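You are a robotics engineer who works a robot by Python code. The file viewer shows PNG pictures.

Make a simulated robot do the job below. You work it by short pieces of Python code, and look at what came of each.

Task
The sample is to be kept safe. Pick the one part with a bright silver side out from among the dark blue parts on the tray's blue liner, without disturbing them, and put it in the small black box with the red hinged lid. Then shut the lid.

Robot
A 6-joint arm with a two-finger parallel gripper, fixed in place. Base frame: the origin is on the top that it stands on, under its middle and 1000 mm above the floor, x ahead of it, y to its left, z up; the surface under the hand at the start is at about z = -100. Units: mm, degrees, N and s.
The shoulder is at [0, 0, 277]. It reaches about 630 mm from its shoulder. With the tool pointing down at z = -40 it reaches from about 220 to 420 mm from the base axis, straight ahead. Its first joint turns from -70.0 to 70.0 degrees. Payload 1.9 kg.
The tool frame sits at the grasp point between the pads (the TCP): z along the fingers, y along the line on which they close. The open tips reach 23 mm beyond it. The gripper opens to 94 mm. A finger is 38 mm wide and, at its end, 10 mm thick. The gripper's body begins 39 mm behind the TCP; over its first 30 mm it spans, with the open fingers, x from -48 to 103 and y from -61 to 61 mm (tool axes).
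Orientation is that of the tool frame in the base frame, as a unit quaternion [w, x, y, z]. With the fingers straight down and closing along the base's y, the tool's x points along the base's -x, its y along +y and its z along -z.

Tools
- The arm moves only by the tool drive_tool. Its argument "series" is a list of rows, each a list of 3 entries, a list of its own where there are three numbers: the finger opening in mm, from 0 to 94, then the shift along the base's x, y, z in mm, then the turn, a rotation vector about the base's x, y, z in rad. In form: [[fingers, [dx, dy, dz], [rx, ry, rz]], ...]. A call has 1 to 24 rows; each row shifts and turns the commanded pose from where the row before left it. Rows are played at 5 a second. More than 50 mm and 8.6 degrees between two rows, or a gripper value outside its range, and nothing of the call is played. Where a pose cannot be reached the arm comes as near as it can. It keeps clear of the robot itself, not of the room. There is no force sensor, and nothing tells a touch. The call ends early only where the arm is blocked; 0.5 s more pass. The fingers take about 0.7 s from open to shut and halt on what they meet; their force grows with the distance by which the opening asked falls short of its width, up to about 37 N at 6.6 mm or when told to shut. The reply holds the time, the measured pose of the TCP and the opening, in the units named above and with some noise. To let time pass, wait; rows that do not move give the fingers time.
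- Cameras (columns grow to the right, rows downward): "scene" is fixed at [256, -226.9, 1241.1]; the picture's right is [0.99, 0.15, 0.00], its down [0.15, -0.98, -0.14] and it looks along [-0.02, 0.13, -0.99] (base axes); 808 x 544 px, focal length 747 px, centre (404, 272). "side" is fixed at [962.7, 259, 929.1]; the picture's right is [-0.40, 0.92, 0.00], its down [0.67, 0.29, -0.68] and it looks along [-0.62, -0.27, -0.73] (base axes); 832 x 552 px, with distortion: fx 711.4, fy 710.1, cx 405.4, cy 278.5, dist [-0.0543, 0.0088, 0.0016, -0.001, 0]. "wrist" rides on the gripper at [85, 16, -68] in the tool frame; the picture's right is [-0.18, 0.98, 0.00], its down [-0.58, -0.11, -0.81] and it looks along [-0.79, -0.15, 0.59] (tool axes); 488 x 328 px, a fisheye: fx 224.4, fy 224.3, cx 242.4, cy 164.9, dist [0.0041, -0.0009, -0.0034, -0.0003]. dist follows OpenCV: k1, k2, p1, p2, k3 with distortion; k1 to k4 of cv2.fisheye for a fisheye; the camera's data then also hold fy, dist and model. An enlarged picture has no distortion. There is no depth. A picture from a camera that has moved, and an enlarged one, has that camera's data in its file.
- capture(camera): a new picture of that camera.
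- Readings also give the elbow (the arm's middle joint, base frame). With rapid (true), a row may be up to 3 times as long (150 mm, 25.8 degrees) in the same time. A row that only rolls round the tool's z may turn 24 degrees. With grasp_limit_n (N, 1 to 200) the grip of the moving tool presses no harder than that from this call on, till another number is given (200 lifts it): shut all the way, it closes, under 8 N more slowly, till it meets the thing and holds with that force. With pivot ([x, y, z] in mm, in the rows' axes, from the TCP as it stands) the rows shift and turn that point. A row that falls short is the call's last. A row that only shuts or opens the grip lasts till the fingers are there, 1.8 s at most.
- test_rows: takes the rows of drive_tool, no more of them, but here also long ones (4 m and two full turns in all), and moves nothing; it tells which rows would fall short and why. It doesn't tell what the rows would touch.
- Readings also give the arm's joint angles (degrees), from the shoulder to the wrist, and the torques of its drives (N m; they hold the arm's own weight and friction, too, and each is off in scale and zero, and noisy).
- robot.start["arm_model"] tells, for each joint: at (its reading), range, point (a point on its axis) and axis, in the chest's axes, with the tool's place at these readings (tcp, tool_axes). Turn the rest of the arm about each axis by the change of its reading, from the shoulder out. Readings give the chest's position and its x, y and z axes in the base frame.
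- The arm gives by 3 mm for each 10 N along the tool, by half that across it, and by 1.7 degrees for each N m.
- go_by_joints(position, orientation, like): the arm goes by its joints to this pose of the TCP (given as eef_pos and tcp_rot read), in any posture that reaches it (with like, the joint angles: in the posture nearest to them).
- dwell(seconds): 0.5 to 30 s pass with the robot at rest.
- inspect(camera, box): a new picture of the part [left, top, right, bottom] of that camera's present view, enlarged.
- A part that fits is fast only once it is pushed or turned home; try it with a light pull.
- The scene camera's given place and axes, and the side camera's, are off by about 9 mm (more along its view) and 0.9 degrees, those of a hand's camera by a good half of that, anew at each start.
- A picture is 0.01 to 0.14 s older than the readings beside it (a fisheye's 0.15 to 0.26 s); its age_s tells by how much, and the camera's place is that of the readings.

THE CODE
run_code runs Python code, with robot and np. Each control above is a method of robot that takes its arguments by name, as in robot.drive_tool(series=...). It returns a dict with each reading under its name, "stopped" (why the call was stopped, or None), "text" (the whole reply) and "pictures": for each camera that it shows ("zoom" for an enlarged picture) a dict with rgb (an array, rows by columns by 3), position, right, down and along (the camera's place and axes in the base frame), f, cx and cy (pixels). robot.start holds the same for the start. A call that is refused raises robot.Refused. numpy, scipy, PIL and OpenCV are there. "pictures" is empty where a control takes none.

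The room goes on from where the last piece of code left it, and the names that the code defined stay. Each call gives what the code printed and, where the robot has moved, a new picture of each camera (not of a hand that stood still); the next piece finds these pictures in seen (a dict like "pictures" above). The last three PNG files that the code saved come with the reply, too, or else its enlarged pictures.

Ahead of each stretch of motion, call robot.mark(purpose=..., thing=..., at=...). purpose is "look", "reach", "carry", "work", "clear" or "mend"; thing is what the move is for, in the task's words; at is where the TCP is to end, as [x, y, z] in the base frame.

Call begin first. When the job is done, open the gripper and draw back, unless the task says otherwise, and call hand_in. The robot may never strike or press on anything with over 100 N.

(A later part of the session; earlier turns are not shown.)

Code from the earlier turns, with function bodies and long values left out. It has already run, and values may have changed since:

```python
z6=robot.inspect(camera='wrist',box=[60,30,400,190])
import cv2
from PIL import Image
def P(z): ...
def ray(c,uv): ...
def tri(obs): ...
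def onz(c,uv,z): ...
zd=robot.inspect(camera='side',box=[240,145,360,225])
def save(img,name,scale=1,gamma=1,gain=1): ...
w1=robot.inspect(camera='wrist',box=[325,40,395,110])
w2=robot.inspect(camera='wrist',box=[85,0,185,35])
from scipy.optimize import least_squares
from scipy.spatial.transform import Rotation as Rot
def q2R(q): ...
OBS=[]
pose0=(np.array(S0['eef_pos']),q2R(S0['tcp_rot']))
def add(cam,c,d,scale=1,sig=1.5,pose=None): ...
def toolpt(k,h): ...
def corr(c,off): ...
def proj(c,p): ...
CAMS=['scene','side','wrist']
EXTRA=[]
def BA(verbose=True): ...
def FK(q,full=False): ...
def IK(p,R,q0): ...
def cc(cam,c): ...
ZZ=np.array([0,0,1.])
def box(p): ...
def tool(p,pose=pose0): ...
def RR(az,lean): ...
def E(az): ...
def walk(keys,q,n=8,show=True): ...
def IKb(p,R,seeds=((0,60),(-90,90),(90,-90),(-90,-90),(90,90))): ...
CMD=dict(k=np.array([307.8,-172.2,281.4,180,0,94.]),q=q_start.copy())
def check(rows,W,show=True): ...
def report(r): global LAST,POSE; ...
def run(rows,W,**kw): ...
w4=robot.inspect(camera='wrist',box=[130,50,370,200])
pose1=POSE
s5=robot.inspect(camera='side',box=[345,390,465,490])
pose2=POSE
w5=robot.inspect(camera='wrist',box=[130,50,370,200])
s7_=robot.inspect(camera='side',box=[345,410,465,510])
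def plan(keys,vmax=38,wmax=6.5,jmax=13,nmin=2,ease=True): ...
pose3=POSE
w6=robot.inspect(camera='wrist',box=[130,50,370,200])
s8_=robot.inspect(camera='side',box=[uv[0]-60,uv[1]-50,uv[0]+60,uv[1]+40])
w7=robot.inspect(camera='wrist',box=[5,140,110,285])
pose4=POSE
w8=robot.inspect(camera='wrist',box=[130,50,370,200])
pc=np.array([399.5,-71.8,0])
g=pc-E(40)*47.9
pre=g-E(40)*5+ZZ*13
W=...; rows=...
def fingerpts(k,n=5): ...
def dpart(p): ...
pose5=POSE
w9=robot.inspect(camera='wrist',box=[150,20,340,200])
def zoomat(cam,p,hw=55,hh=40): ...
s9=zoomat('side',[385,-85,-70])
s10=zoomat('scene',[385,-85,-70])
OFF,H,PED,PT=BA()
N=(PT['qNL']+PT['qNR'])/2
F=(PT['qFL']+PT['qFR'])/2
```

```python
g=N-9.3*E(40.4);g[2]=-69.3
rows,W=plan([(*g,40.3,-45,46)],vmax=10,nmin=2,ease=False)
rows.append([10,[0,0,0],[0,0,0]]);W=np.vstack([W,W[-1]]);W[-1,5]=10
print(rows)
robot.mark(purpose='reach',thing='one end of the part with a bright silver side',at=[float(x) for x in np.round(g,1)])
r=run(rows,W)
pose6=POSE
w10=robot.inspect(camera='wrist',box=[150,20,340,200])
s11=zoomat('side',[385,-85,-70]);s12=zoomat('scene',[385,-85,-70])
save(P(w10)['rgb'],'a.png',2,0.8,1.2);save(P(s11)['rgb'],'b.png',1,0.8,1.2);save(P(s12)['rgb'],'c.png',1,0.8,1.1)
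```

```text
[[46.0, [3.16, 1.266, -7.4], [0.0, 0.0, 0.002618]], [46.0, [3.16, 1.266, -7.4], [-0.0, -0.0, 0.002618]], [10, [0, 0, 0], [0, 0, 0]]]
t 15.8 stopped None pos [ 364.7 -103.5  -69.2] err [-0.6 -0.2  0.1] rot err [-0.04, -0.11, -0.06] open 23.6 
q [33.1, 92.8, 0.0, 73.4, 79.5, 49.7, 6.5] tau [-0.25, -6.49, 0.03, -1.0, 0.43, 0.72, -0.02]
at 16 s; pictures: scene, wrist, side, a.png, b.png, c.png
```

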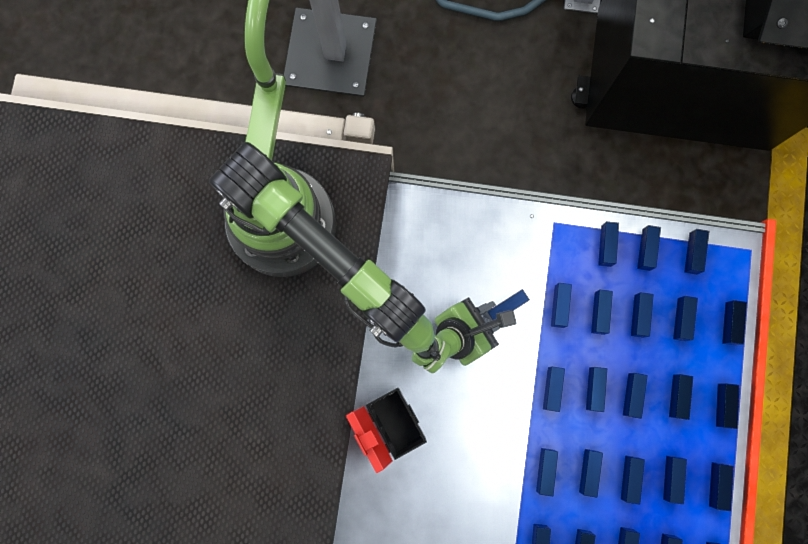

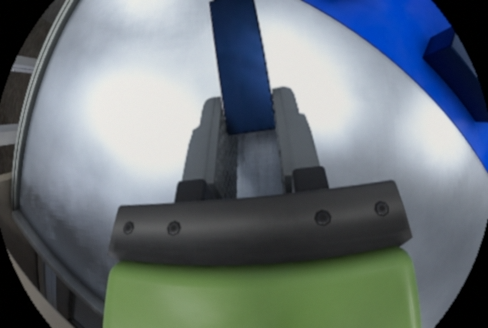

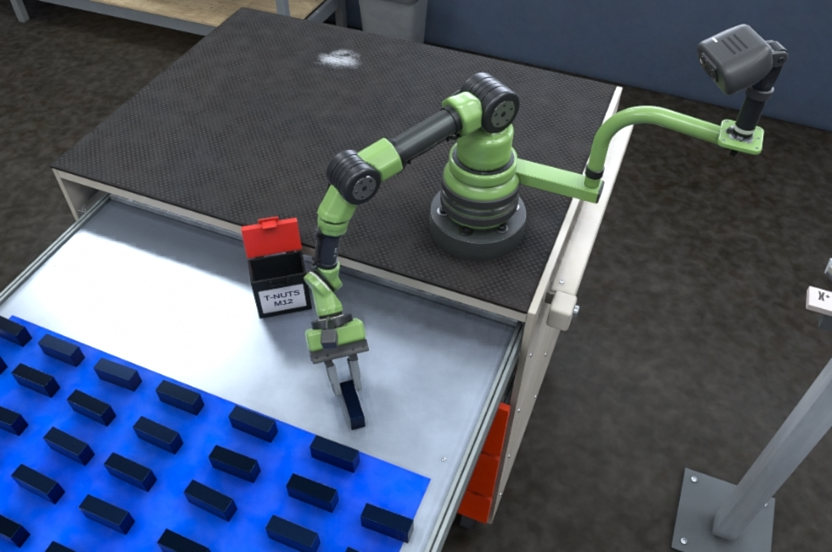

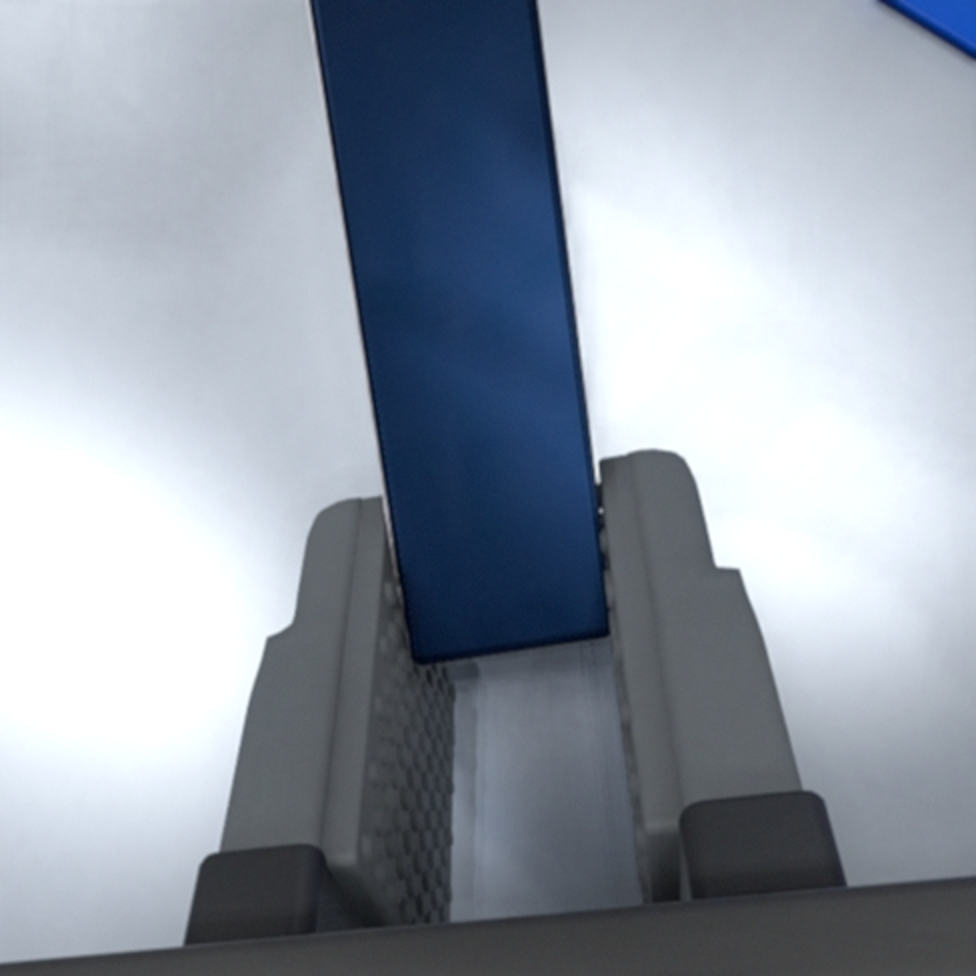

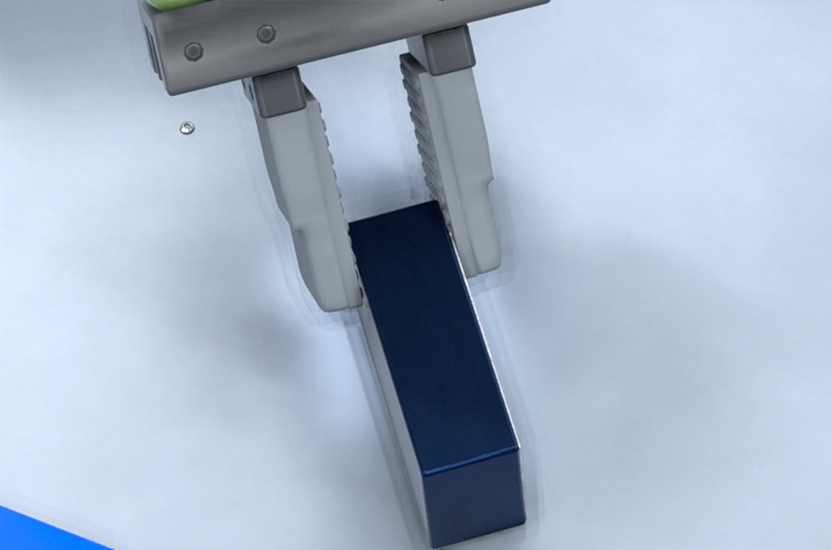

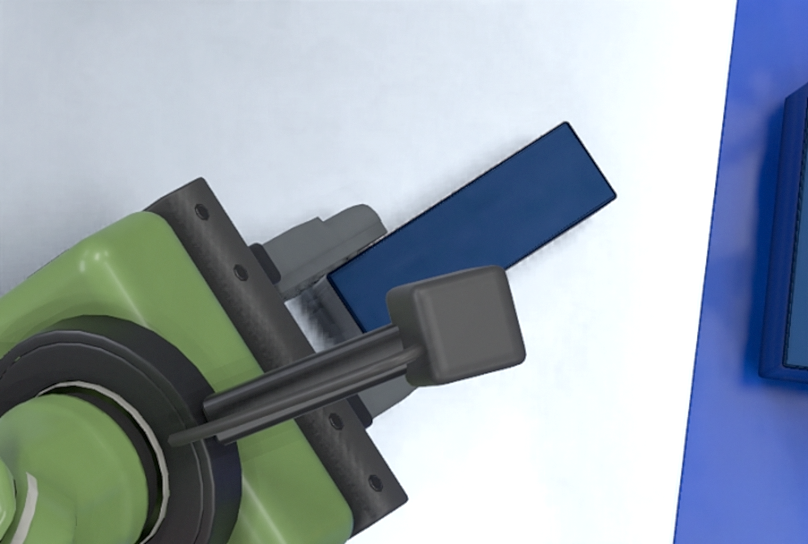

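```python
hd=(F-N)/np.linalg.norm(F-N);hd[2]=0;sdv=np.cross(ZZ,hd)
PARTW=np.array([N+hd*s+sdv*w+ZZ*t for s in(0,74) for w in(-11.7,11.7) for t in(0,-34.4)])
PARTT=(PARTW-pose6[0])@pose6[1];PARTT[:,1]-=PARTT[:,1].mean()
print(PARTT)
def partat(k): return k[:3]+PARTT@RR(*k[3:5]).T
rows,W=plan([(364,-105,-45,40,-37,10),(356,-122,-2,39.5,-8,10)],vmax=20,wmax=6.5)
check(rows,W);print([round(partat(k)[:,2].min(),1) for k in W])
robot.mark(purpose='carry',thing='the part with a bright silver side',at=[243,-293,10])
r=run(rows,W)
pose7=POSE
w11=robot.inspect(camera='wrist',box=[150,20,340,200])
s13=zoomat('side',POSE[0]+[20,15,-25])
save(np.hstack([P(w10)['rgb'],P(w11)['rgb']]),'a.png',1.3,0.8,1.2);save(P(s13)['rgb'],'b.png',1,0.8,1.2)
print(proj(cc('side',P(s13)),POSE[0]+PARTT@POSE[1].T))
```

```text
[[  8.7  11.9   5.4]
 [-15.6  11.8  29.7]
 [  8.7 -11.5   5.3]
 [-15.7 -11.6  29.6]
 [ 61.   11.6  57.7]
 [ 36.6  11.5  82. ]
 [ 60.9 -11.8  57.7]
 [ 36.6 -11.9  82. ]]
[ 365.  -103.6  -62.7   40.2  -43.1   10. ] [32.5 90.6 75.5 79.5 47.4  8.3] dq 2 e 0.0
[ 364.3 -104.6  -48.9   40.   -38.6   10. ] [31.1 85.8 79.9 79.4 42.1 12.4] dq 5 e 0.0
[ 363.1 -106.5  -35.5   39.9  -32.5   10. ] [29.1 80.9 83.2 75.9 35.  21.5] dq 9 e 0.0
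[ 361.8 -109.   -24.5   39.8  -26.9   10. ] [27.4 77.4 84.7 68.2 29.5 33.6] dq 12 e 0.0
[ 360.7 -111.3  -17.    39.7  -22.7   10. ] [26.1 75.2 85.1 58.6 26.4 45.9] dq 12 e 0.0
[ 359.7 -113.5  -11.6   39.6  -19.1   10. ] [25.  73.7 84.9 47.9 24.8 58.2] dq 12 e 0.0
[ 358.6 -115.8   -7.4   39.6  -15.7   10. ] [24.1 72.7 84.3 36.4 24.4 70.5] dq 12 e 0.0
[ 357.5 -118.5   -4.2   39.5  -12.2   10. ] [23.1 72.1 83.3 24.3 25.1 82.7] dq 12 e 0.0
[ 356.5 -120.8   -2.5   39.5   -9.4   10. ] [22.4 72.  82.1 15.  26.5 91.5] dq 9 e 0.0
[ 356.  -122.    -2.    39.5   -8.    10. ] [22.  72.  81.5 10.7 27.5 95.4] dq 4 e 0.0
10 rows: every row is in reach
[np.float64(-97.6), np.float64(-90.1), np.float64(-85.0), np.float64(-81.1), np.float64(-78.6), np.float64(-77.2), np.float64(-76.5), np.float64(-76.6), np.float64(-77.4), np.float64(-78.2)]
t 18.2 stopped None pos [ 356.1 -122.9   -1.6] err [ 0.1 -0.9  0.4] rot err [0.14, -0.23, -0.02] open 23.6 
q [22.2, 71.9, 0.0, 81.4, 11.2, 27.5, 94.7] tau [-0.63, -7.59, 0.19, -1.37, 0.09, -0.04, 0.01]
[[350.8 181.6]
 [342.2 183.6]
 [447.1 158.4]
 [435.8 161. ]
 [421.5 488.4]
 [410.9 481.7]
 [518.  463.9]
 [504.6 457.9]]
at 18 s; pictures: scene, wrist, side, a.png, b.png
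```

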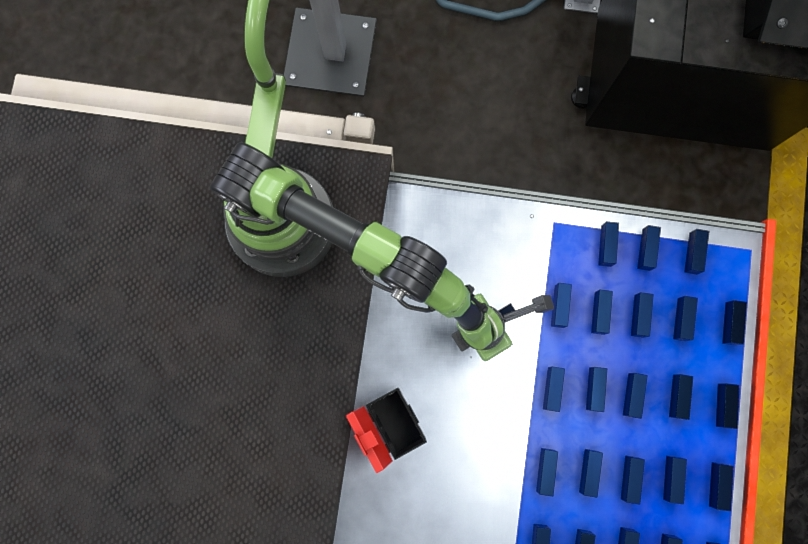

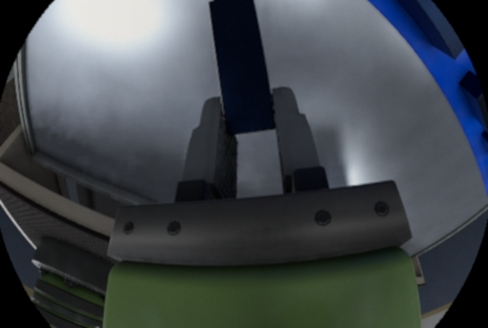

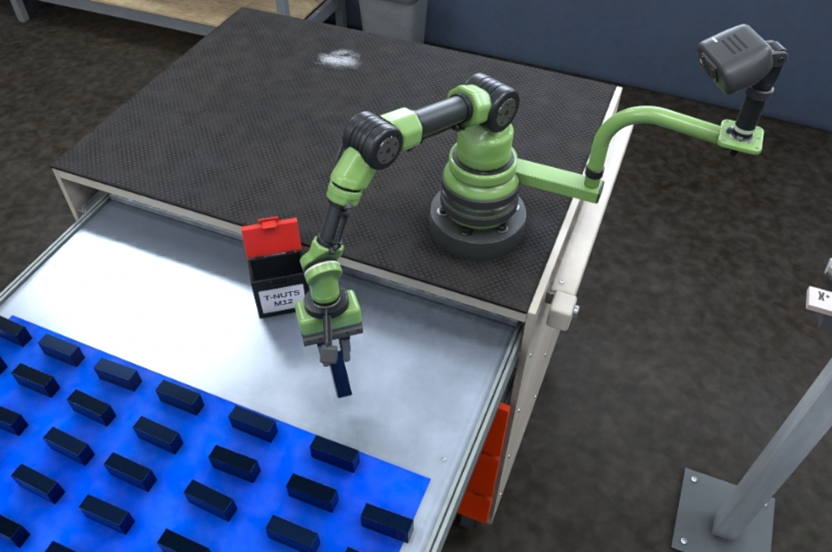

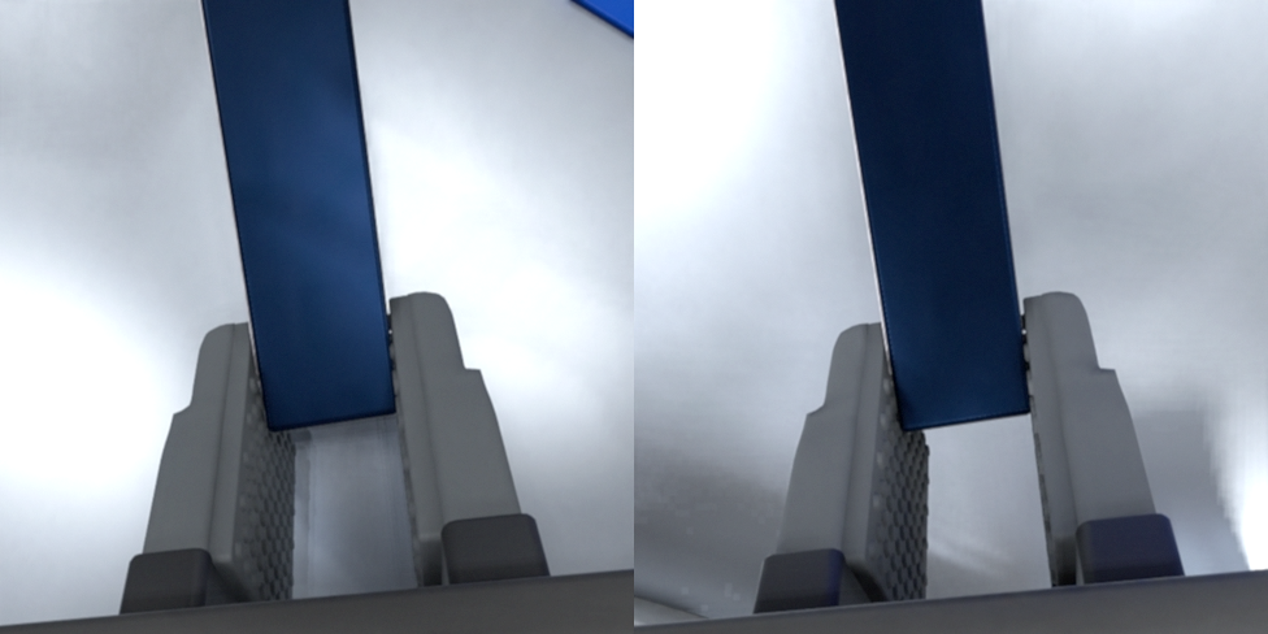

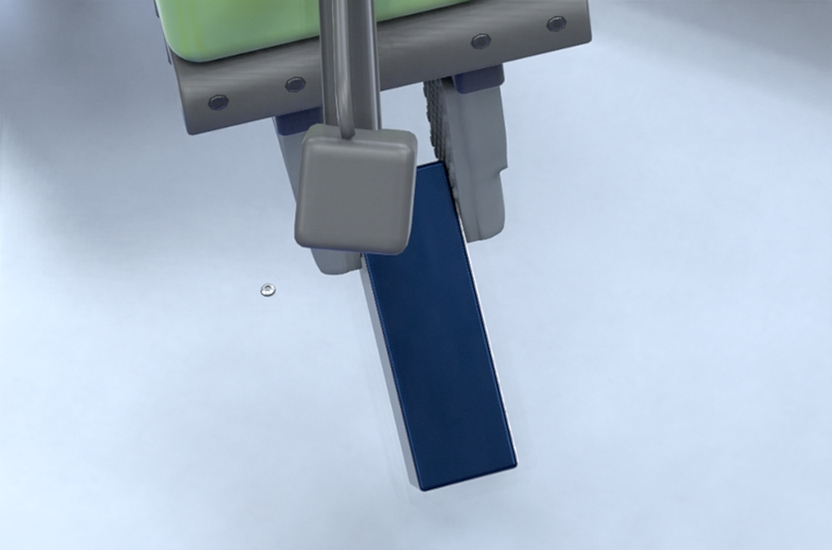

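```python
BC=np.mean([PT[k] for k in('bF+','bF-','bB-','bB+')],0);RIM=BC[2];BC[2]=0
U=(PT['bF+']+PT['bF-']-PT['bB+']-PT['bB-']);U[2]=0;U/=np.linalg.norm(U);V=np.cross(ZZ,U);AZ=np.degrees(np.arctan2(U[1],U[0]))
def B(u,v,z): return BC+U*u+V*v+ZZ*z
print(BC,RIM,AZ)
rows,W=plan([(325,-178,62,38,12,10),(*B(34,16,102),AZ,39,10),(*B(13,0,97),AZ,45,10)],vmax=26,wmax=5.5)
check(rows,W)
def dbox(p):
    b=np.array([box(x) for x in p]);d=np.stack([abs(b[:,0])-34,abs(b[:,1])-50,b[:,2]-RIM],1)
    l=np.stack([abs(b[:,0]+47)-15,abs(b[:,1])-50,b[:,2]-63],1)
    return round(float(np.linalg.norm(np.maximum(d,0),axis=1).min()),1),round(float(np.linalg.norm(np.maximum(l,0),axis=1).min()),1)
print([dbox(partat(k)) for k in W])
```

```text
[ 235.9 -298.3    0. ] -3.052138313803697 36.930445665263086
[ 354.4 -125.8    3.7   39.4   -6.6   10. ] [22.1 71.  81.5  6.4 29.  98.9] dq 5 e 0.0
[ 349.9 -135.4   17.2   39.1   -3.    10. ] [ 22.3  68.8  81.3  -3.   33.1 105.4] dq 9 e 0.0
[ 342.2 -149.9   35.6   38.6    2.3   10. ] [ 22.8  66.2  80.6 -13.8  39.9 111.3] dq 11 e 0.0
[ 333.3 -164.9   51.4   38.3    7.6   10. ] [ 23.4  64.5  79.4 -22.5  46.7 114.3] dq 9 e 0.0
[ 323.3 -180.5   63.7   38.    12.8   10. ] [ 24.1  63.5  78.  -30.   53.2 115.8] dq 7 e 0.0
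[ 310.3 -196.2   74.7   37.7   18.1   10. ] [ 25.1  62.7  77.6 -36.8  58.6 116.6] dq 7 e 0.0
[ 294.5 -212.3   85.2   37.4   23.4   10. ] [ 26.4  61.7  78.1 -43.2  63.2 117.2] dq 6 e 0.0
[ 278.3 -228.9   93.9   37.2   28.6   10. ] [ 27.8  61.3  78.5 -49.5  67.3 117.6] dq 6 e 0.0
[ 263.7 -246.7   99.9   37.    33.9   10. ] [ 29.4  61.9  77.8 -55.7  71.5 117.4] dq 6 e 0.0
[ 253.2 -265.8  102.    36.9   39.2   10. ] [ 31.   64.   74.9 -61.8  76.3 116.2] dq 6 e 0.0
[ 248.1 -282.4   99.2   36.9   43.2   10. ] [ 32.2  67.2  70.5 -66.5  80.4 114.3] dq 5 e 0.0
[ 246.3 -290.5   97.    36.9   45.    10. ] [ 32.8  69.1  67.8 -68.7  82.4 113.2] dq 3 e 0.0
12 rows: every row is in reach
[(152.8, 218.8), (141.4, 207.4), (124.1, 189.6), (108.2, 170.6), (94.3, 150.7), (83.0, 128.6), (65.6, 104.4), (35.2, 80.6), (14.9, 59.6), (18.3, 41.9), (17.4, 22.0), (16.1, 12.9)]
at 18 s; pictures: scene, wrist, side
```

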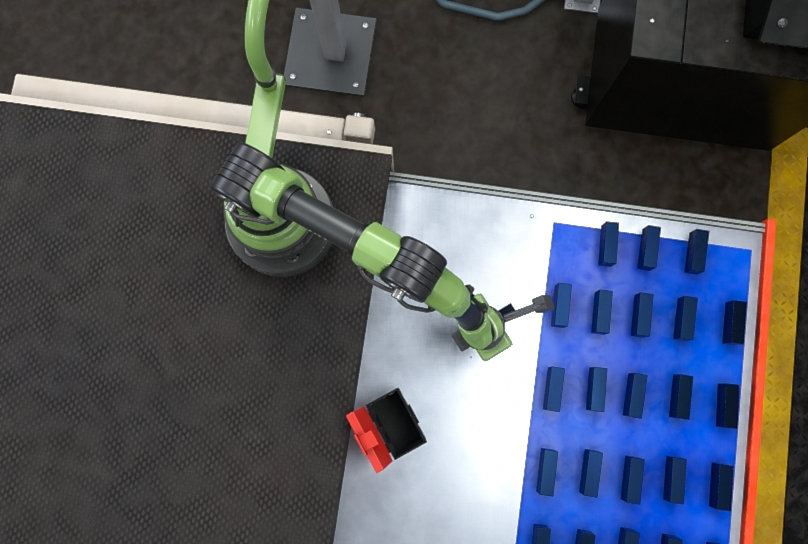

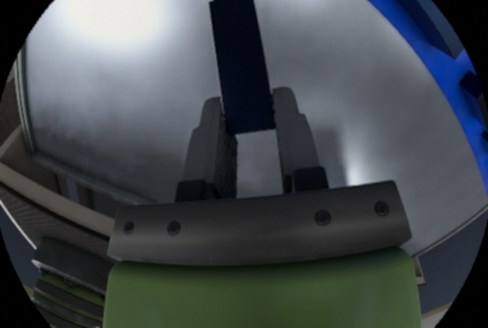

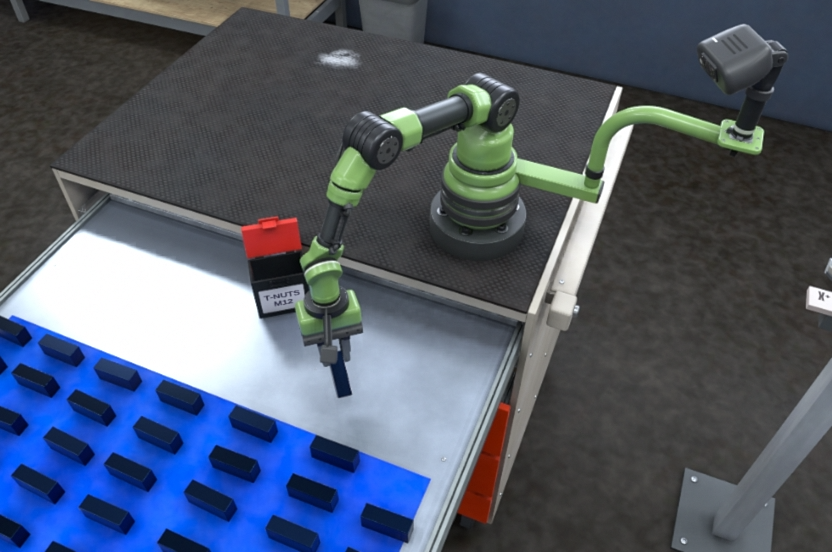

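```python
robot.mark(purpose='carry',thing='the part with a bright silver side',at=[float(x) for x in np.round(B(9,0,10),1)])
r=run(rows,W)
pose8=POSE
w12=robot.inspect(camera='wrist',box=[110,0,380,150])
s14=zoomat('scene',B(0,0,20),60,45)
def draw(z,cam,segs,name,scale=1,gamma=.7,gain=1.4):
    c=cc(cam,P(z));a=(np.clip(P(z)['rgb']/255*gain,0,1)**gamma*255).astype(np.uint8)
    a=cv2.resize(a,None,fx=scale,fy=scale,interpolation=cv2.INTER_CUBIC)
    for p,col in segs:
        for uv in np.atleast_2d(proj(c,np.array(p))):
            cv2.circle(a,tuple(int(round(x)) for x in (uv+.5)*scale-.5),3,col,-1)
    Image.fromarray(a).save(name)
rimpts=[PT[k] for k in('bF+','bF-','bB-','bB+','lit+','lit-')]
pw=POSE[0]+PARTT@POSE[1].T
draw(w12,'wrist',[(rimpts,(0,255,0)),(pw,(255,255,0))],'a.png',2)
draw(s14,'scene',[(rimpts,(0,255,0)),(pw,(255,255,0))],'b.png',1.4)
print(np.array([box(p) for p in pw]))
```

```text
t 21.1 stopped None pos [ 247.3 -289.6   99.1] err [1.  0.9 2.1] rot err [0.31, 0.07, -0.22] open 23.6 
q [32.9, 69.1, 0.0, 67.3, -68.6, 83.0, 112.5] tau [-0.02, -7.08, 0.26, -1.44, -0.75, 0.2, 0.0]
[[ 16.7 -11.7  89.1]
 [-17.7 -11.5  89.1]
 [ 16.8  11.7  89.3]
 [-17.6  11.9  89.3]
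 [ 16.8 -11.1  15.1]
 [-17.6 -10.9  15.1]
 [ 16.9  12.3  15.3]
 [-17.5  12.5  15.3]]
at 21 s; pictures: scene, wrist, side, a.png, b.png
```

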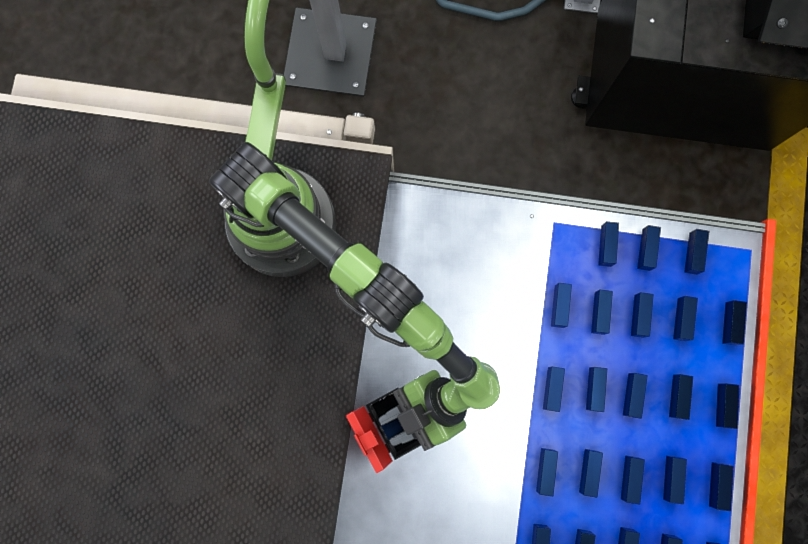

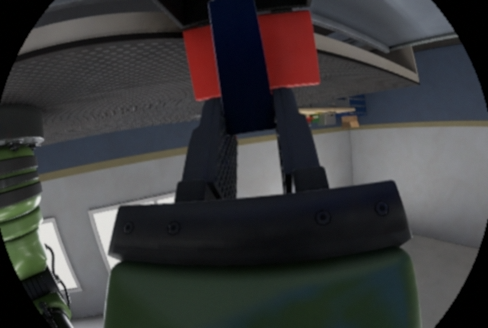

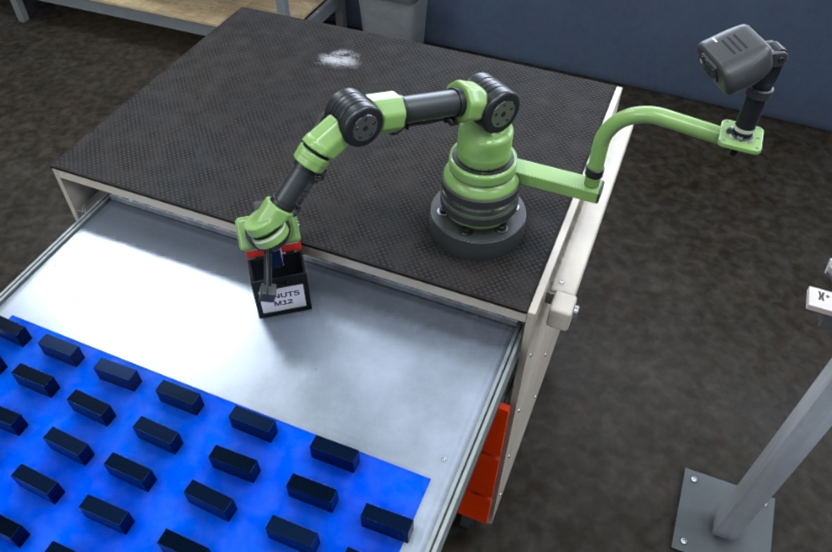

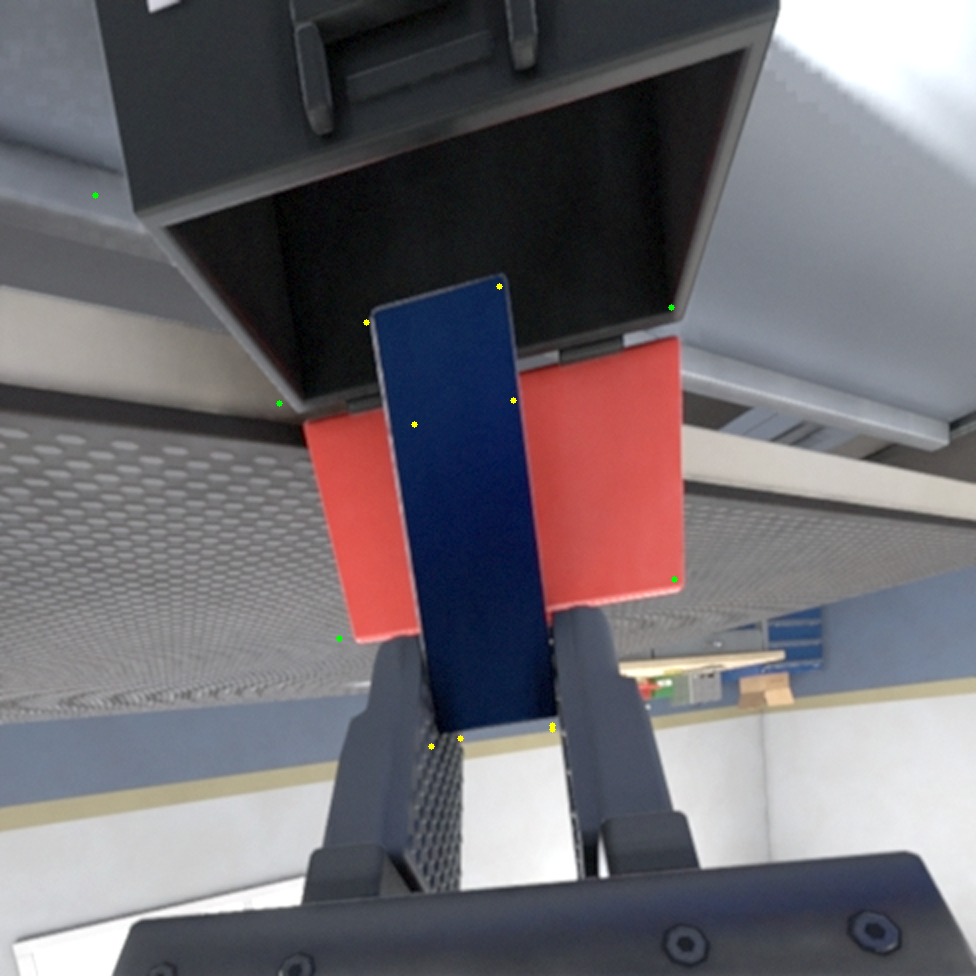

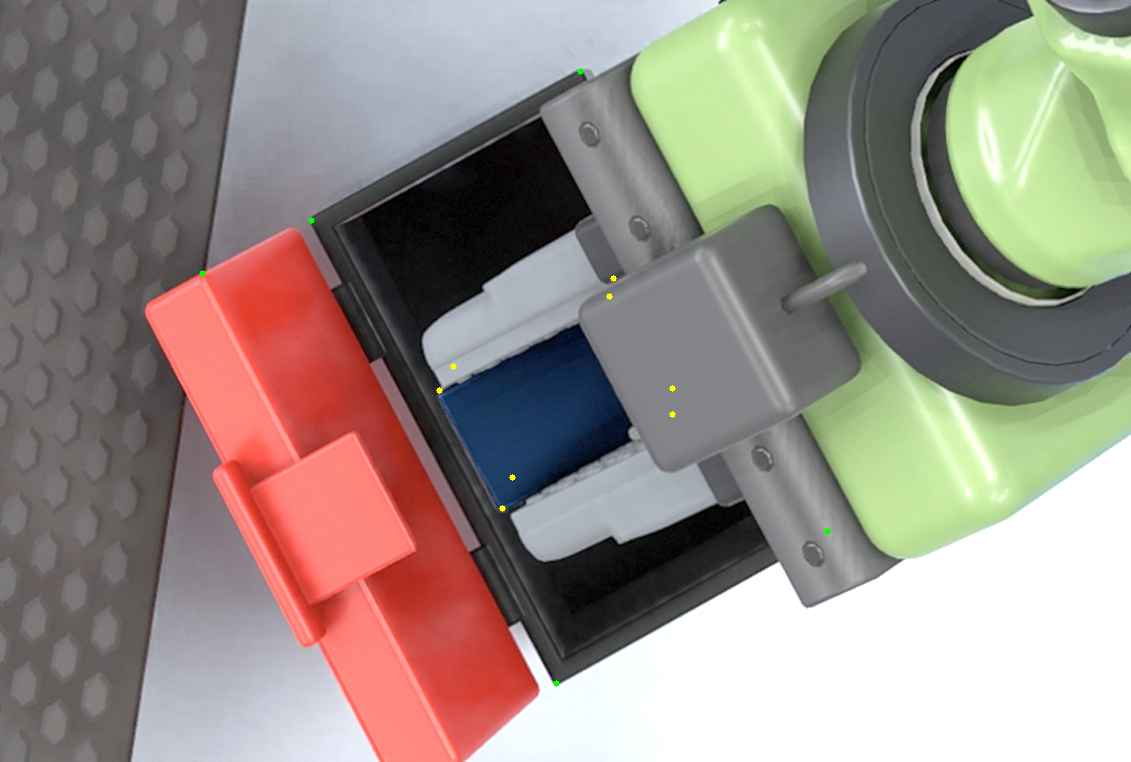

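```python
s15=zoomat('side',B(10,0,20),60,50)
add('wrist',P(w12),{'bF+':(133,213),'bB+':(301,417),'bB-':(684,321),'lit+':(356,643),'lit-':(683,590),'lib+':(304,423),'lib-':(678,336)},2,1.0,pose8)
_tp=toolpt
def toolpt(k,h):
    p=_tp(k,h)
    if k[2] in 'it': p[0]=np.sign(p[0])*16.7;p[2]=23
    return p
OFF,H,PED,PT=BA()
rimpts=[PT[k] for k in('bF+','bF-','bB-','bB+','lit+','lit-','bF+b','bF-b')]
draw(w12,'wrist',[(rimpts,(0,255,0)),(pw,(255,255,0))],'a.png',2)
draw(s15,'side',[(rimpts,(0,255,0)),(pw,(255,255,0))],'b.png',1.4)
```

```text
wrist liner [-0.4  2.2]
side T:tipL [10.1  0. ]
wrist T:iLf [ 8.6 -0.7]
wrist T:iLn [ 3.5 -2.2]
wrist T:iRn [ 0.6 -3.6]
wrist bF+ [4.3 1. ]
wrist bF+b [3.8 2. ]
wrist lit+ [3.4 0.1]
wrist lit- [2.6 0.2]
wrist lot+ [ 2.4 -0.2]
wrist bF+ [-2.5  1.4]
wrist bB+ [-2.  -1.9]
wrist lit+ [-2.4  0.4]
cost 85.26334819540244 {'scene': [-5.7, 3.83, 4.49, 0.63, -0.51, 0.38], 'side': [10.82, -3.07, 8.97, -0.16, -0.17, 0.29], 'wrist': [-6.47, 4.13, -0.68, -0.27, -0.31, 0.02]} [ 20.3  61.9 -38.5] [90. 40.]
bB+ [ 183.  -278.8    0.3] [0.5 0.4 0.5]
bB- [ 242.8 -357.3    0.1] [0.4 0.4 0.5]
bF+ [ 230.1 -243.     0. ] [0.4 0.3 0.5]
bF+b [ 229.6 -242.9  -97.8] [0.5 0.5 0.8]
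bF- [ 289.6 -321.3    0.1] [0.5 0.4 0.5]
bF-b [ 289.4 -321.3  -97.4] [0.6 0.6 0.9]
f1 [-255.5  651.2 -983.2] [2.3 2.5 4.7]
f2 [ -56.4  652.4 -983.2] [1.9 2.4 4.7]
f3 [-286.3  879.7 -987.2] [2.3 3.  4.4]
f4 [ -26.2  623.6 -987.2] [1.8 2.2 4.4]
floorB- [ 243.8 -352.9  -97.5] [0.6 0.8 3.3]
lib+ [ 181.1 -280.3    1.6] [0.6 0.4 0.7]
lib- [ 240.1 -358.8    1.4] [0.5 0.5 0.6]
liner [464.   92.4 -96.1] [0.5 0.3 0.7]
lit+ [ 167.7 -288.7   57.8] [0.6 0.4 0.6]
lit- [ 228.2 -368.1   57.4] [0.4 0.4 0.5]
lot+ [ 157.7 -296.1   54.7] [0.6 0.5 0.8]
lot- [ 218.3 -375.1   55.7] [0.5 0.5 1. ]
mat [162.  144.3  -0.4] [0.7 0.7 0.7]
mat2 [ 166.8 -896.2   -0. ] [1.6 2.  0.7]
pBL [476.4  10.8 -61.4] [0.4 0.3 0.6]
pBLb [476.3  10.8 -95.5] [0.5 0.3 0.8]
pBR [498.9  11.1 -61.6] [0.5 0.3 0.6]
pBRb [498.7  10.8 -96.1] [0.5 0.4 0.8]
pTL [475.3  83.9 -61.5] [0.5 0.3 0.6]
pTR [498.2  84.2 -61.3] [0.5 0.3 0.6]
pTRb [498.   84.3 -95.9] [0.6 0.4 0.9]
qFL [419.3 -41.3 -63.3] [0.4 0.3 0.6]
qFLb [419.2 -41.4 -97.6] [0.5 0.4 0.9]
qFR [434.3 -58.9 -63.3] [0.4 0.3 0.6]
qFRb [434.2 -58.8 -97.6] [0.6 0.4 1.3]
qNL [363.5 -89.1 -63.4] [0.3 0.3 0.6]
qNR [ 378.6 -106.5  -63.4] [0.3 0.3 0.6]
riv2 [ 43.8 178.3 -28.4] [0.9 0.9 1.4]
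rivet [423.5  98.2 -98. ] [0.5 0.4 0.9]
wall [159.8 158.4  -1.5] [0.8 0.7 1.3]
at 21 s; pictures: a.png, b.png
```

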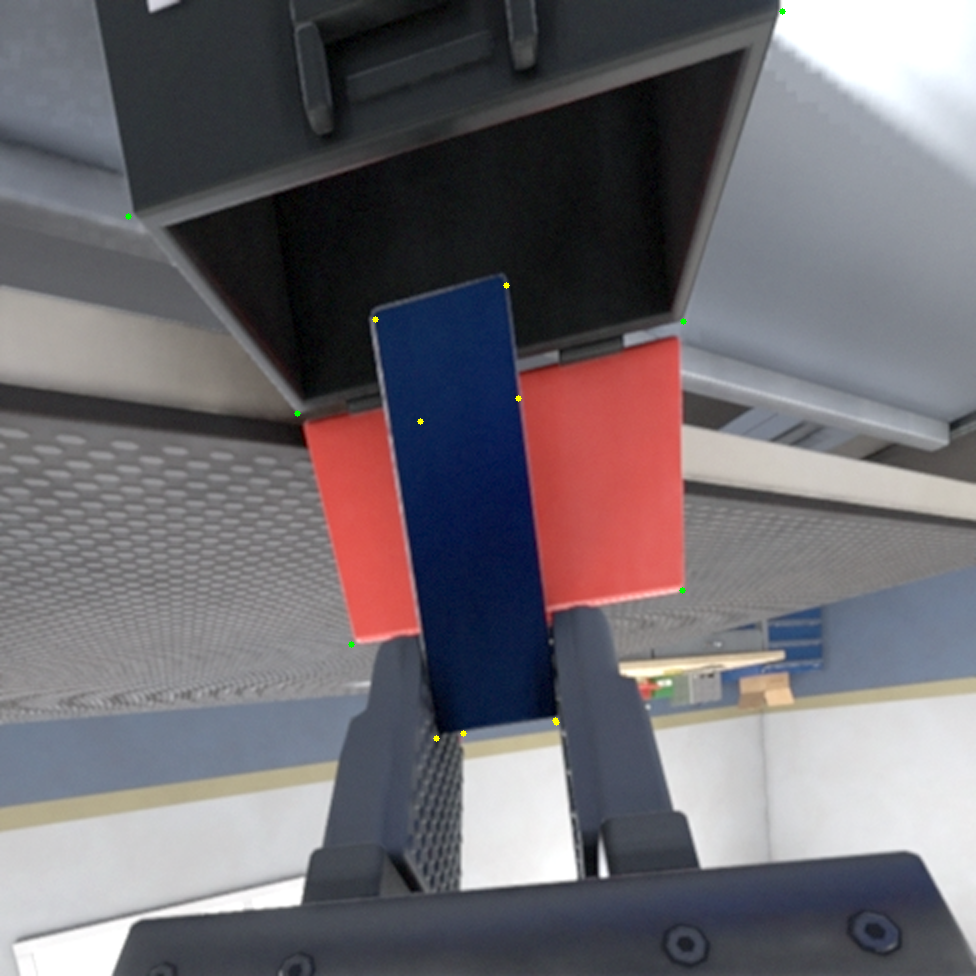

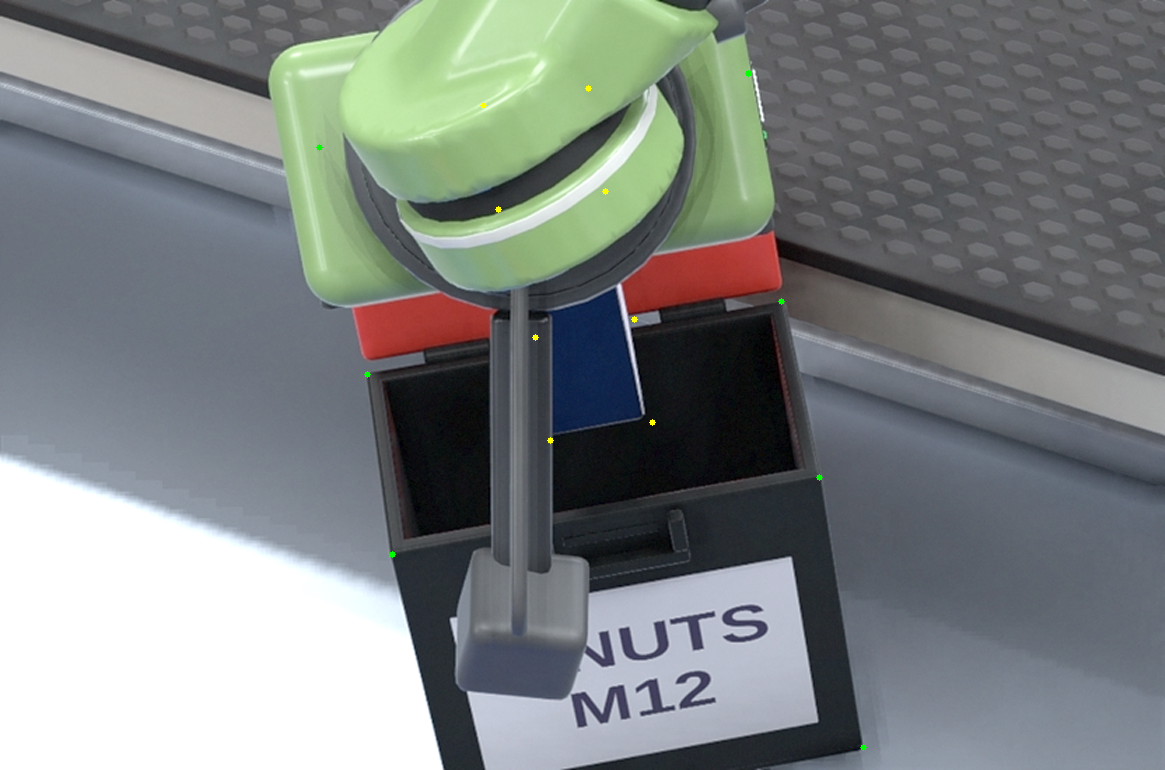

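```python
def SC(face,**k): return {f'S:{face}:{n}':v for n,v in k.items()}
add('wrist',P(z6),SC('+',m2=(380,992),m1=(512,983),p1=(888,958),p2=(1071,945)),2.5,.8,pose0)
add('wrist',P(w12),SC('+',m1=(297,967),p1=(686,945),p2=(875,931)),2,1,pose8)
add('side',P(zd),SC('-',m2=(162,133),p1=(436,211),p2=(517,234)),1,1.2,pose0)
add('side',P(s5),SC('-',m2=(247,157),p1=(462,237),p2=(528,261)),1,1.2,pose1)
add('side',P(s7_),SC('-',m2=(245,174),p1=(452,254),p2=(514,278)),1,1.2,pose2)
add('side',P(s8_),SC('-',p1=(420,260),p2=(437,316)),1,1.2,pose3)
add('scene',P(s10),SC('+',m2=(178,207),m1=(217,269),p1=(313,421),p2=(352,483)),1,1.2,pose5)
add('scene',P(s12),SC('+',m2=(201,212),m1=(240,273),p1=(335,422),p2=(375,483)),1,1.2,pose6)
add('side',P(s11),SC('+',p2=(193,51),p1=(266,33)),1,1.2,pose6)
add('side',P(s13),SC('+',p2=(218,102),p1=(294,84),m1=(481,41),m2=(556,23)),1,1.2,pose7)
add('scene',P(s14),SC('-',m2=(589,133),m1=(639,228),p1=(763,458),p2=(813,553)),1.4,1.2,pose8)
# part marks: H:<s><w><t>  s 0 near/1 far, w m/p, t 0 top(front)/1 bottom(back)
add('scene',P(s14),{'H:0m1':(438,393),'H:0p1':(501,510)},1.4,1.5,pose8)
add('wrist',P(w12),{'H:1m0':(371,312),'H:1p0':(506,273),'H:0m0':(439,733),'H:0p0':(556,715)},2,1.2,pose8)
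add('side',P(s13),{'H:1p0':(421,490),'H:1m0':(517,466),'H:0m0':(444,160)},1,1.5,pose7)
add('side',P(s11),{'H:1p0':(422,472),'H:1m0':(519,448),'H:0m0':(438,201),'H:1p1':(431,549),'H:1m1':(525,523)},1,1.5,pose6)
add('scene',P(s12),{'H:0m0':(328,276),'H:1m0':(566,121),'H:1p0':(617,196)},1,1.5,pose6)
add('side',P(s15),{'H:1m0':(644,415)},1.4,1.5,pose8)
POSES=[pose0,pose1,pose2,pose3,pose5,pose6,pose7,pose8]
def heldpt(k,g):
    x0,z0,a,y0,L,Wd,Ht=g;a=np.radians(a);d=np.array([np.sin(a),0,np.cos(a)]);n=np.array([-np.cos(a),0,np.sin(a)])
    return np.array([x0,y0,z0])+d*L*int(k[2])+n*Ht*int(k[4])+np.array([0,Wd/2*(1 if k[3]=='p' else -1),0])
def BA2(verbose=True):
    names=sorted({o[2] for o in OBS if ':' not in o[2]})
    npz=len(POSES);pid={id(p):i for i,p in enumerate(POSES)}
    x0=np.concatenate([np.ravel([OFF[c] for c in CAMS]),H,[26,21,39,-46],[8.7,5.4,45,0,74,23.4,34.4],[16.7],np.zeros(6*npz),np.ravel([PT[n] if n in PT else tri([(cc(o[0],o[1]),o[3]) for o in OBS if o[2]==n])[0] for n in names])])
    def unpack(x): return {c:x[6*i:6*i+6] for i,c in enumerate(CAMS)},x[18:21],x[21:25],x[25:32],x[32],x[33:33+6*npz].reshape(-1,6),dict(zip(names,x[33+6*npz:].reshape(-1,3)))
    def res(x,det=False):
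        off,h,scw,gp,tw,dp,pt=unpack(x);r=[];cache={}
        dR=Rot.from_rotvec(np.radians(dp[:,3:])).as_matrix()
        for cam,c,k,uv,sig,pose in OBS:
            if id(c) not in cache: cache[id(c)]=corr(c,off[cam])
            if ':' in k:
                if k[0]=='T':
                    t=_tp(k,h)
                    if k[2] in 'it': t[0]=np.sign(t[0])*tw;t[2]=22.7;sig=sig*2
                elif k[0]=='S': t=np.array([scw[0]*(1 if k[2]=='+' else -1),scw[int(k[5])]*(1 if k[4]=='p' else -1),scw[3]])
                else: t=heldpt(k,gp)
                p=pose[1]@t
                if cam!='wrist': i=pid[id(pose)];p=dR[i]@p+dp[i,:3]
                p=p+pose[0]
            else:
                p=pt[k]
                if cam=='wrist': i=pid[id(pose)];p=dR[i].T@(p-pose[0]-dp[i,:3])+pose[0]
            e=(proj(cache[id(c)],p)-uv);r+=list(e/sig)
            if det and np.abs(e/sig).max()>1.8: print(cam,k,e)
        for c,s in zip(CAMS,(1,1,.55)): r+=list(off[c]/(s*np.array([4,4,8,.55,.55,.55])))
        r+=list((dp/[.8,.8,.8,.2,.2,.2]).ravel())
        r+=[pt['mat'][2]/1,pt['mat2'][2]/1,(tw-17)/1.5]
        zf_=pt['liner'][2]
        r+=[(pt[k][2]-zf_)/0.7 for k in('pBRb','pBLb','pTRb')]+[(pt[k][2]-zf_+1.5)/1 for k in('bF-b','bF+b')]
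        r+=[(pt[k][2]-pt['pTL'][2])/.3 for k in('pTR','pBR','pBL')]+[(pt[k][2]-pt['bF+'][2])/.3 for k in('bF-','bB-','bB+')]
        r+=[(pt['f2'][2]-pt['f1'][2])/.5,(pt['f3'][2]-pt['f4'][2])/.5,(pt['f3'][2]+988)/6]
        for a,b in (('bF+','bF+b'),('bF-','bF-b'),('pBR','pBRb'),('pBL','pBLb'),('pTR','pTRb')): r+=list((pt[a]-pt[b])[:2]/.5)
        for f in EXTRA: r+=list(f(off,h,None,pt))
        return np.array(r)
    s=least_squares(res,x0,loss='soft_l1',f_scale=2,x_scale='jac',max_nfev=15)
    o=unpack(s.x)
    if verbose:
        res(s.x,True);print('cost',s.cost,{k:np.round(v,2).tolist() for k,v in o[0].items()});print(*o[1:5]);print(np.round(o[5],2).tolist())
        for n in names:
            if n[0] in 'blq': print(n,o[6][n])
    return o
OFF,H,SCW,GP,TW,DP,PT=BA2()
```

```text
wrist qNL [-0.2 -1.8]
wrist bF+ [-2.3 -0.3]
wrist bB+ [-2.1 -2. ]
wrist lit+ [-2.8  0.1]
wrist S:+:m2 [ 3.6 -2.7]
wrist S:+:m1 [ 4.1 -2.7]
wrist S:+:p1 [ 6.1 -3. ]
wrist S:+:p2 [ 6.9 -2.7]
wrist S:+:m1 [-7.  12.7]
wrist S:+:p1 [-3.8 11.7]
wrist S:+:p2 [-2.1 12.9]
wrist H:1p0 [0.2 2.5]
wrist H:0m0 [-1.2  3.2]
wrist H:0p0 [0.  4.2]
side H:0m0 [0.  2.9]
side H:1m0 [3.4 6.4]
cost 244.77242932338604 {'scene': [-4.28, 2.15, 3.72, 0.62, -0.52, 0.68], 'side': [8.83, -1.6, 4.34, -0.17, -0.0, 0.52], 'wrist': [-5.24, 4.42, -0.31, -0.04, -0.7, 0.01]}
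[ 20.4  62.  -37.7] [ 26.8  21.7  39.5 -49. ] [ 8.7  5.1 46.6  0.7 73.5 23.2 34.3] 17.901321155147937
[[0.47, 0.83, 0.53, 0.13, -0.16, -0.04], [0.1, 0.56, -0.64, 0.05, 0.06, -0.05], [-0.78, -0.7, 0.47, 0.02, -0.05, -0.09], [1.62, -0.25, 0.31, -0.13, -0.05, 0.1], [-0.36, -0.28, -0.26, 0.48, -0.36, -0.02], [0.07, 0.09, 0.21, 0.01, 0.38, 0.37], [0.02, -0.21, -0.16, 0.16, 0.48, 0.07], [-0.37, -0.04, 0.35, 0.87, -0.13, -0.27]]
bB+ [ 182.8 -277.3   -0.1]
bB- [ 242.3 -356.2   -0.4]
bF+ [ 230.  -242.    -0.3]
bF+b [ 229.6 -242.   -99.4]
bF- [ 289.5 -320.6   -0.3]
bF-b [ 289.3 -320.7  -99.2]
lib+ [ 181.  -278.8    1.3]
lib- [ 239.4 -357.9    0.4]
liner [465.9  93.5 -98.5]
lit+ [ 168.2 -287.4   57.5]
lit- [ 227.5 -367.2   56.5]
lot+ [ 158.2 -294.8   54.4]
lot- [ 217.5 -374.    55.3]
qFL [420.7 -40.6 -65.8]
qFLb [420.7 -40.6 -99.4]
qFR [435.6 -58.4 -65.8]
qFRb [435.5 -58.3 -99.9]
qNL [363.9 -88.7 -66. ]
qNR [ 378.8 -106.7  -66.1]
at 21 s; pictures: none, as the robot has not moved
```

```python
raw=robot.capture(camera='wrist')['pictures']['wrist']
print({a:b for a,b in raw.items() if a!='rgb'})
def norm(c,uv):
    o,d=ray(c,uv);return np.array([d@c['right'],d@c['down']])/(d@c['along'])
rs=[(129,227.5),(174,228),(322.5,217.5),(381,208.5)]
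np.set_printoptions(precision=3)
print([norm(raw,u) for u in rs])
for nm,z,sc_,L in(('z6',z6,2.5,[(380,992),(512,983),(888,958),(1071,945)]),('w4',w4,2,[(27,893),(210,881),(732,845)]),('w12',w12,2,[(297,967),(686,945),(875,931)])):
    print(nm,P(z)['f'],P(z)['cx'],P(z)['cy'],P(z)['rgb'].shape,[norm(P(z),(np.array(u)+.5)/sc_-.5) for u in L])
np.set_printoptions(precision=1)
save(raw['rgb'],'a.png',2.5,.6,1.6)
```

```text
{'position': array([ 343.5, -239.9,   84.5]), 'right': array([ 0.5, -0.9,  0.1]), 'down': array([0.1, 0.2, 1. ]), 'along': array([-0.9, -0.5,  0.1]), 'f': 224.4, 'cx': 242.4, 'cy': 164.9, 'fy': 224.3, 'dist': array([ 0., -0., -0., -0.]), 'model': 'fisheye', 'age_s': 0.24}
[array([-0.569,  0.314]), array([-0.323,  0.298]), array([0.38, 0.25]), array([0.72 , 0.227])]
z6 213.0 273.6 329.5 (488, 488, 3) [array([-0.572,  0.315]), array([-0.324,  0.298]), array([0.382, 0.251]), array([0.725, 0.226])]
w4 369.7 224.5 329.7 (488, 488, 3) [array([-0.571,  0.315]), array([-0.324,  0.299]), array([0.382, 0.25 ])]
w12 275.6 237.1 403.2 (488, 488, 3) [array([-0.322,  0.29 ]), array([0.384, 0.251]), array([0.726, 0.225])]
at 21 s; pictures: a.png
```

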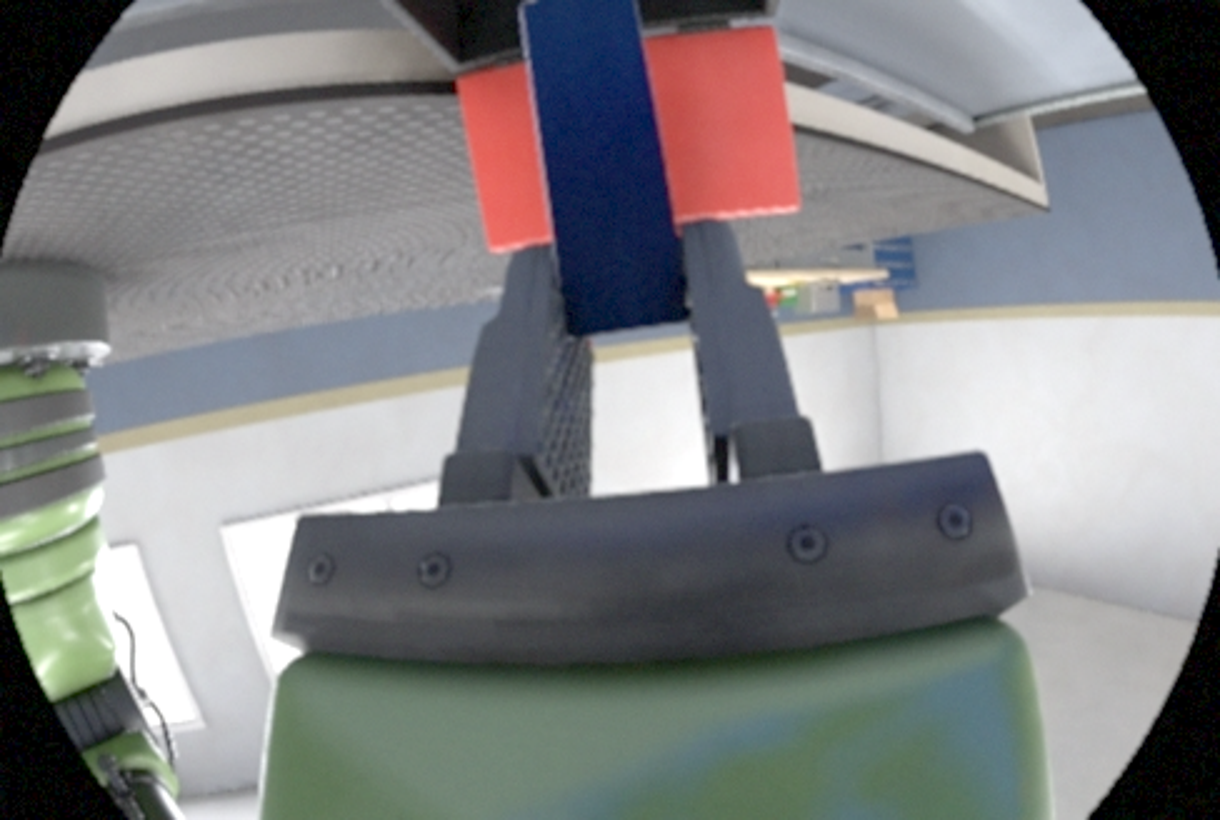

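```python
def camR(c):
    u,s,vt=np.linalg.svd(np.array([c['right'],c['down'],c['along']]).T);return u@vt
c0=robot.start['pictures']['wrist'];MR=pose0[1].T@camR(c0);MP=pose0[1].T@(c0['position']-pose0[0]);print(MP)
def posefrom(c):
    R=camR(c)@MR.T;return (c['position']-R@MP,R)
for nm,z,p in(('z6',z6,pose0),('w1',w1,pose0),('w2',w2,pose0),('w4',w4,pose1),('w5',w5,pose2),('w6',w6,pose3),('w7',w7,pose3),('w8',w8,pose4),('w9',w9,pose5),('w10',w10,pose6),('w11',w11,pose7),('w12',w12,pose8)):
    a=posefrom(P(z));print(nm,a[0],a[0]-p[0],np.round(np.degrees(Rot.from_matrix(a[1]@p[1].T).as_rotvec()),2).tolist())
print(posefrom(raw)[0],CMD['k']);print(w12['text'])
```

```text
[ 85.1  15.  -68. ]
z6 [ 307.8 -172.1  281.3] [0. 0. 0.] [0.0, 0.0, 0.0]
w1 [ 307.8 -172.1  281.3] [0. 0. 0.] [0.0, 0.0, 0.0]
w2 [ 307.8 -172.1  281.3] [0. 0. 0.] [0.0, 0.0, 0.0]
w4 [471.8  49.   -8. ] [ 1.   1.  -0.5] [0.04, -0.05, -0.06]
w5 [486.6  49.2 -64.3] [-0.3 -0.3 -1. ] [-0.13, -0.07, -0.16]
w6 [396.6 -69.6 -62.9] [ 1.1  0.1 -1.4] [-0.05, -0.04, -0.23]
w7 [396.6 -69.6 -62.9] [ 1.1  0.1 -1.4] [-0.05, -0.04, -0.23]
w8 [397.5 -69.3 -66.9] [ 0.2  1.  -0.7] [-0.14, -0.05, -0.23]
w9 [ 359.8 -108.7  -55.5] [ 0.3 -2.7 -0.7] [0.01, 0.03, 0.05]
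w10 [ 364.8 -104.6  -68.1] [ 0.1 -1.1  1.1] [0.04, 0.16, -0.12]
w11 [ 358.2 -124.    -1.6] [ 2.1 -1.1 -0. ] [0.05, -0.04, -0.01]
w12 [ 247.8 -292.6   96.6] [ 0.5 -3.  -2.5] [-0.12, 0.05, 0.01]
[ 247.8 -292.6   96.6] [ 246.3 -290.5   97.    36.9   45.    10. ]
1.23 times; it has an f, cx and cy of its own
at 21 s; pictures: none, as the robot has not moved
```

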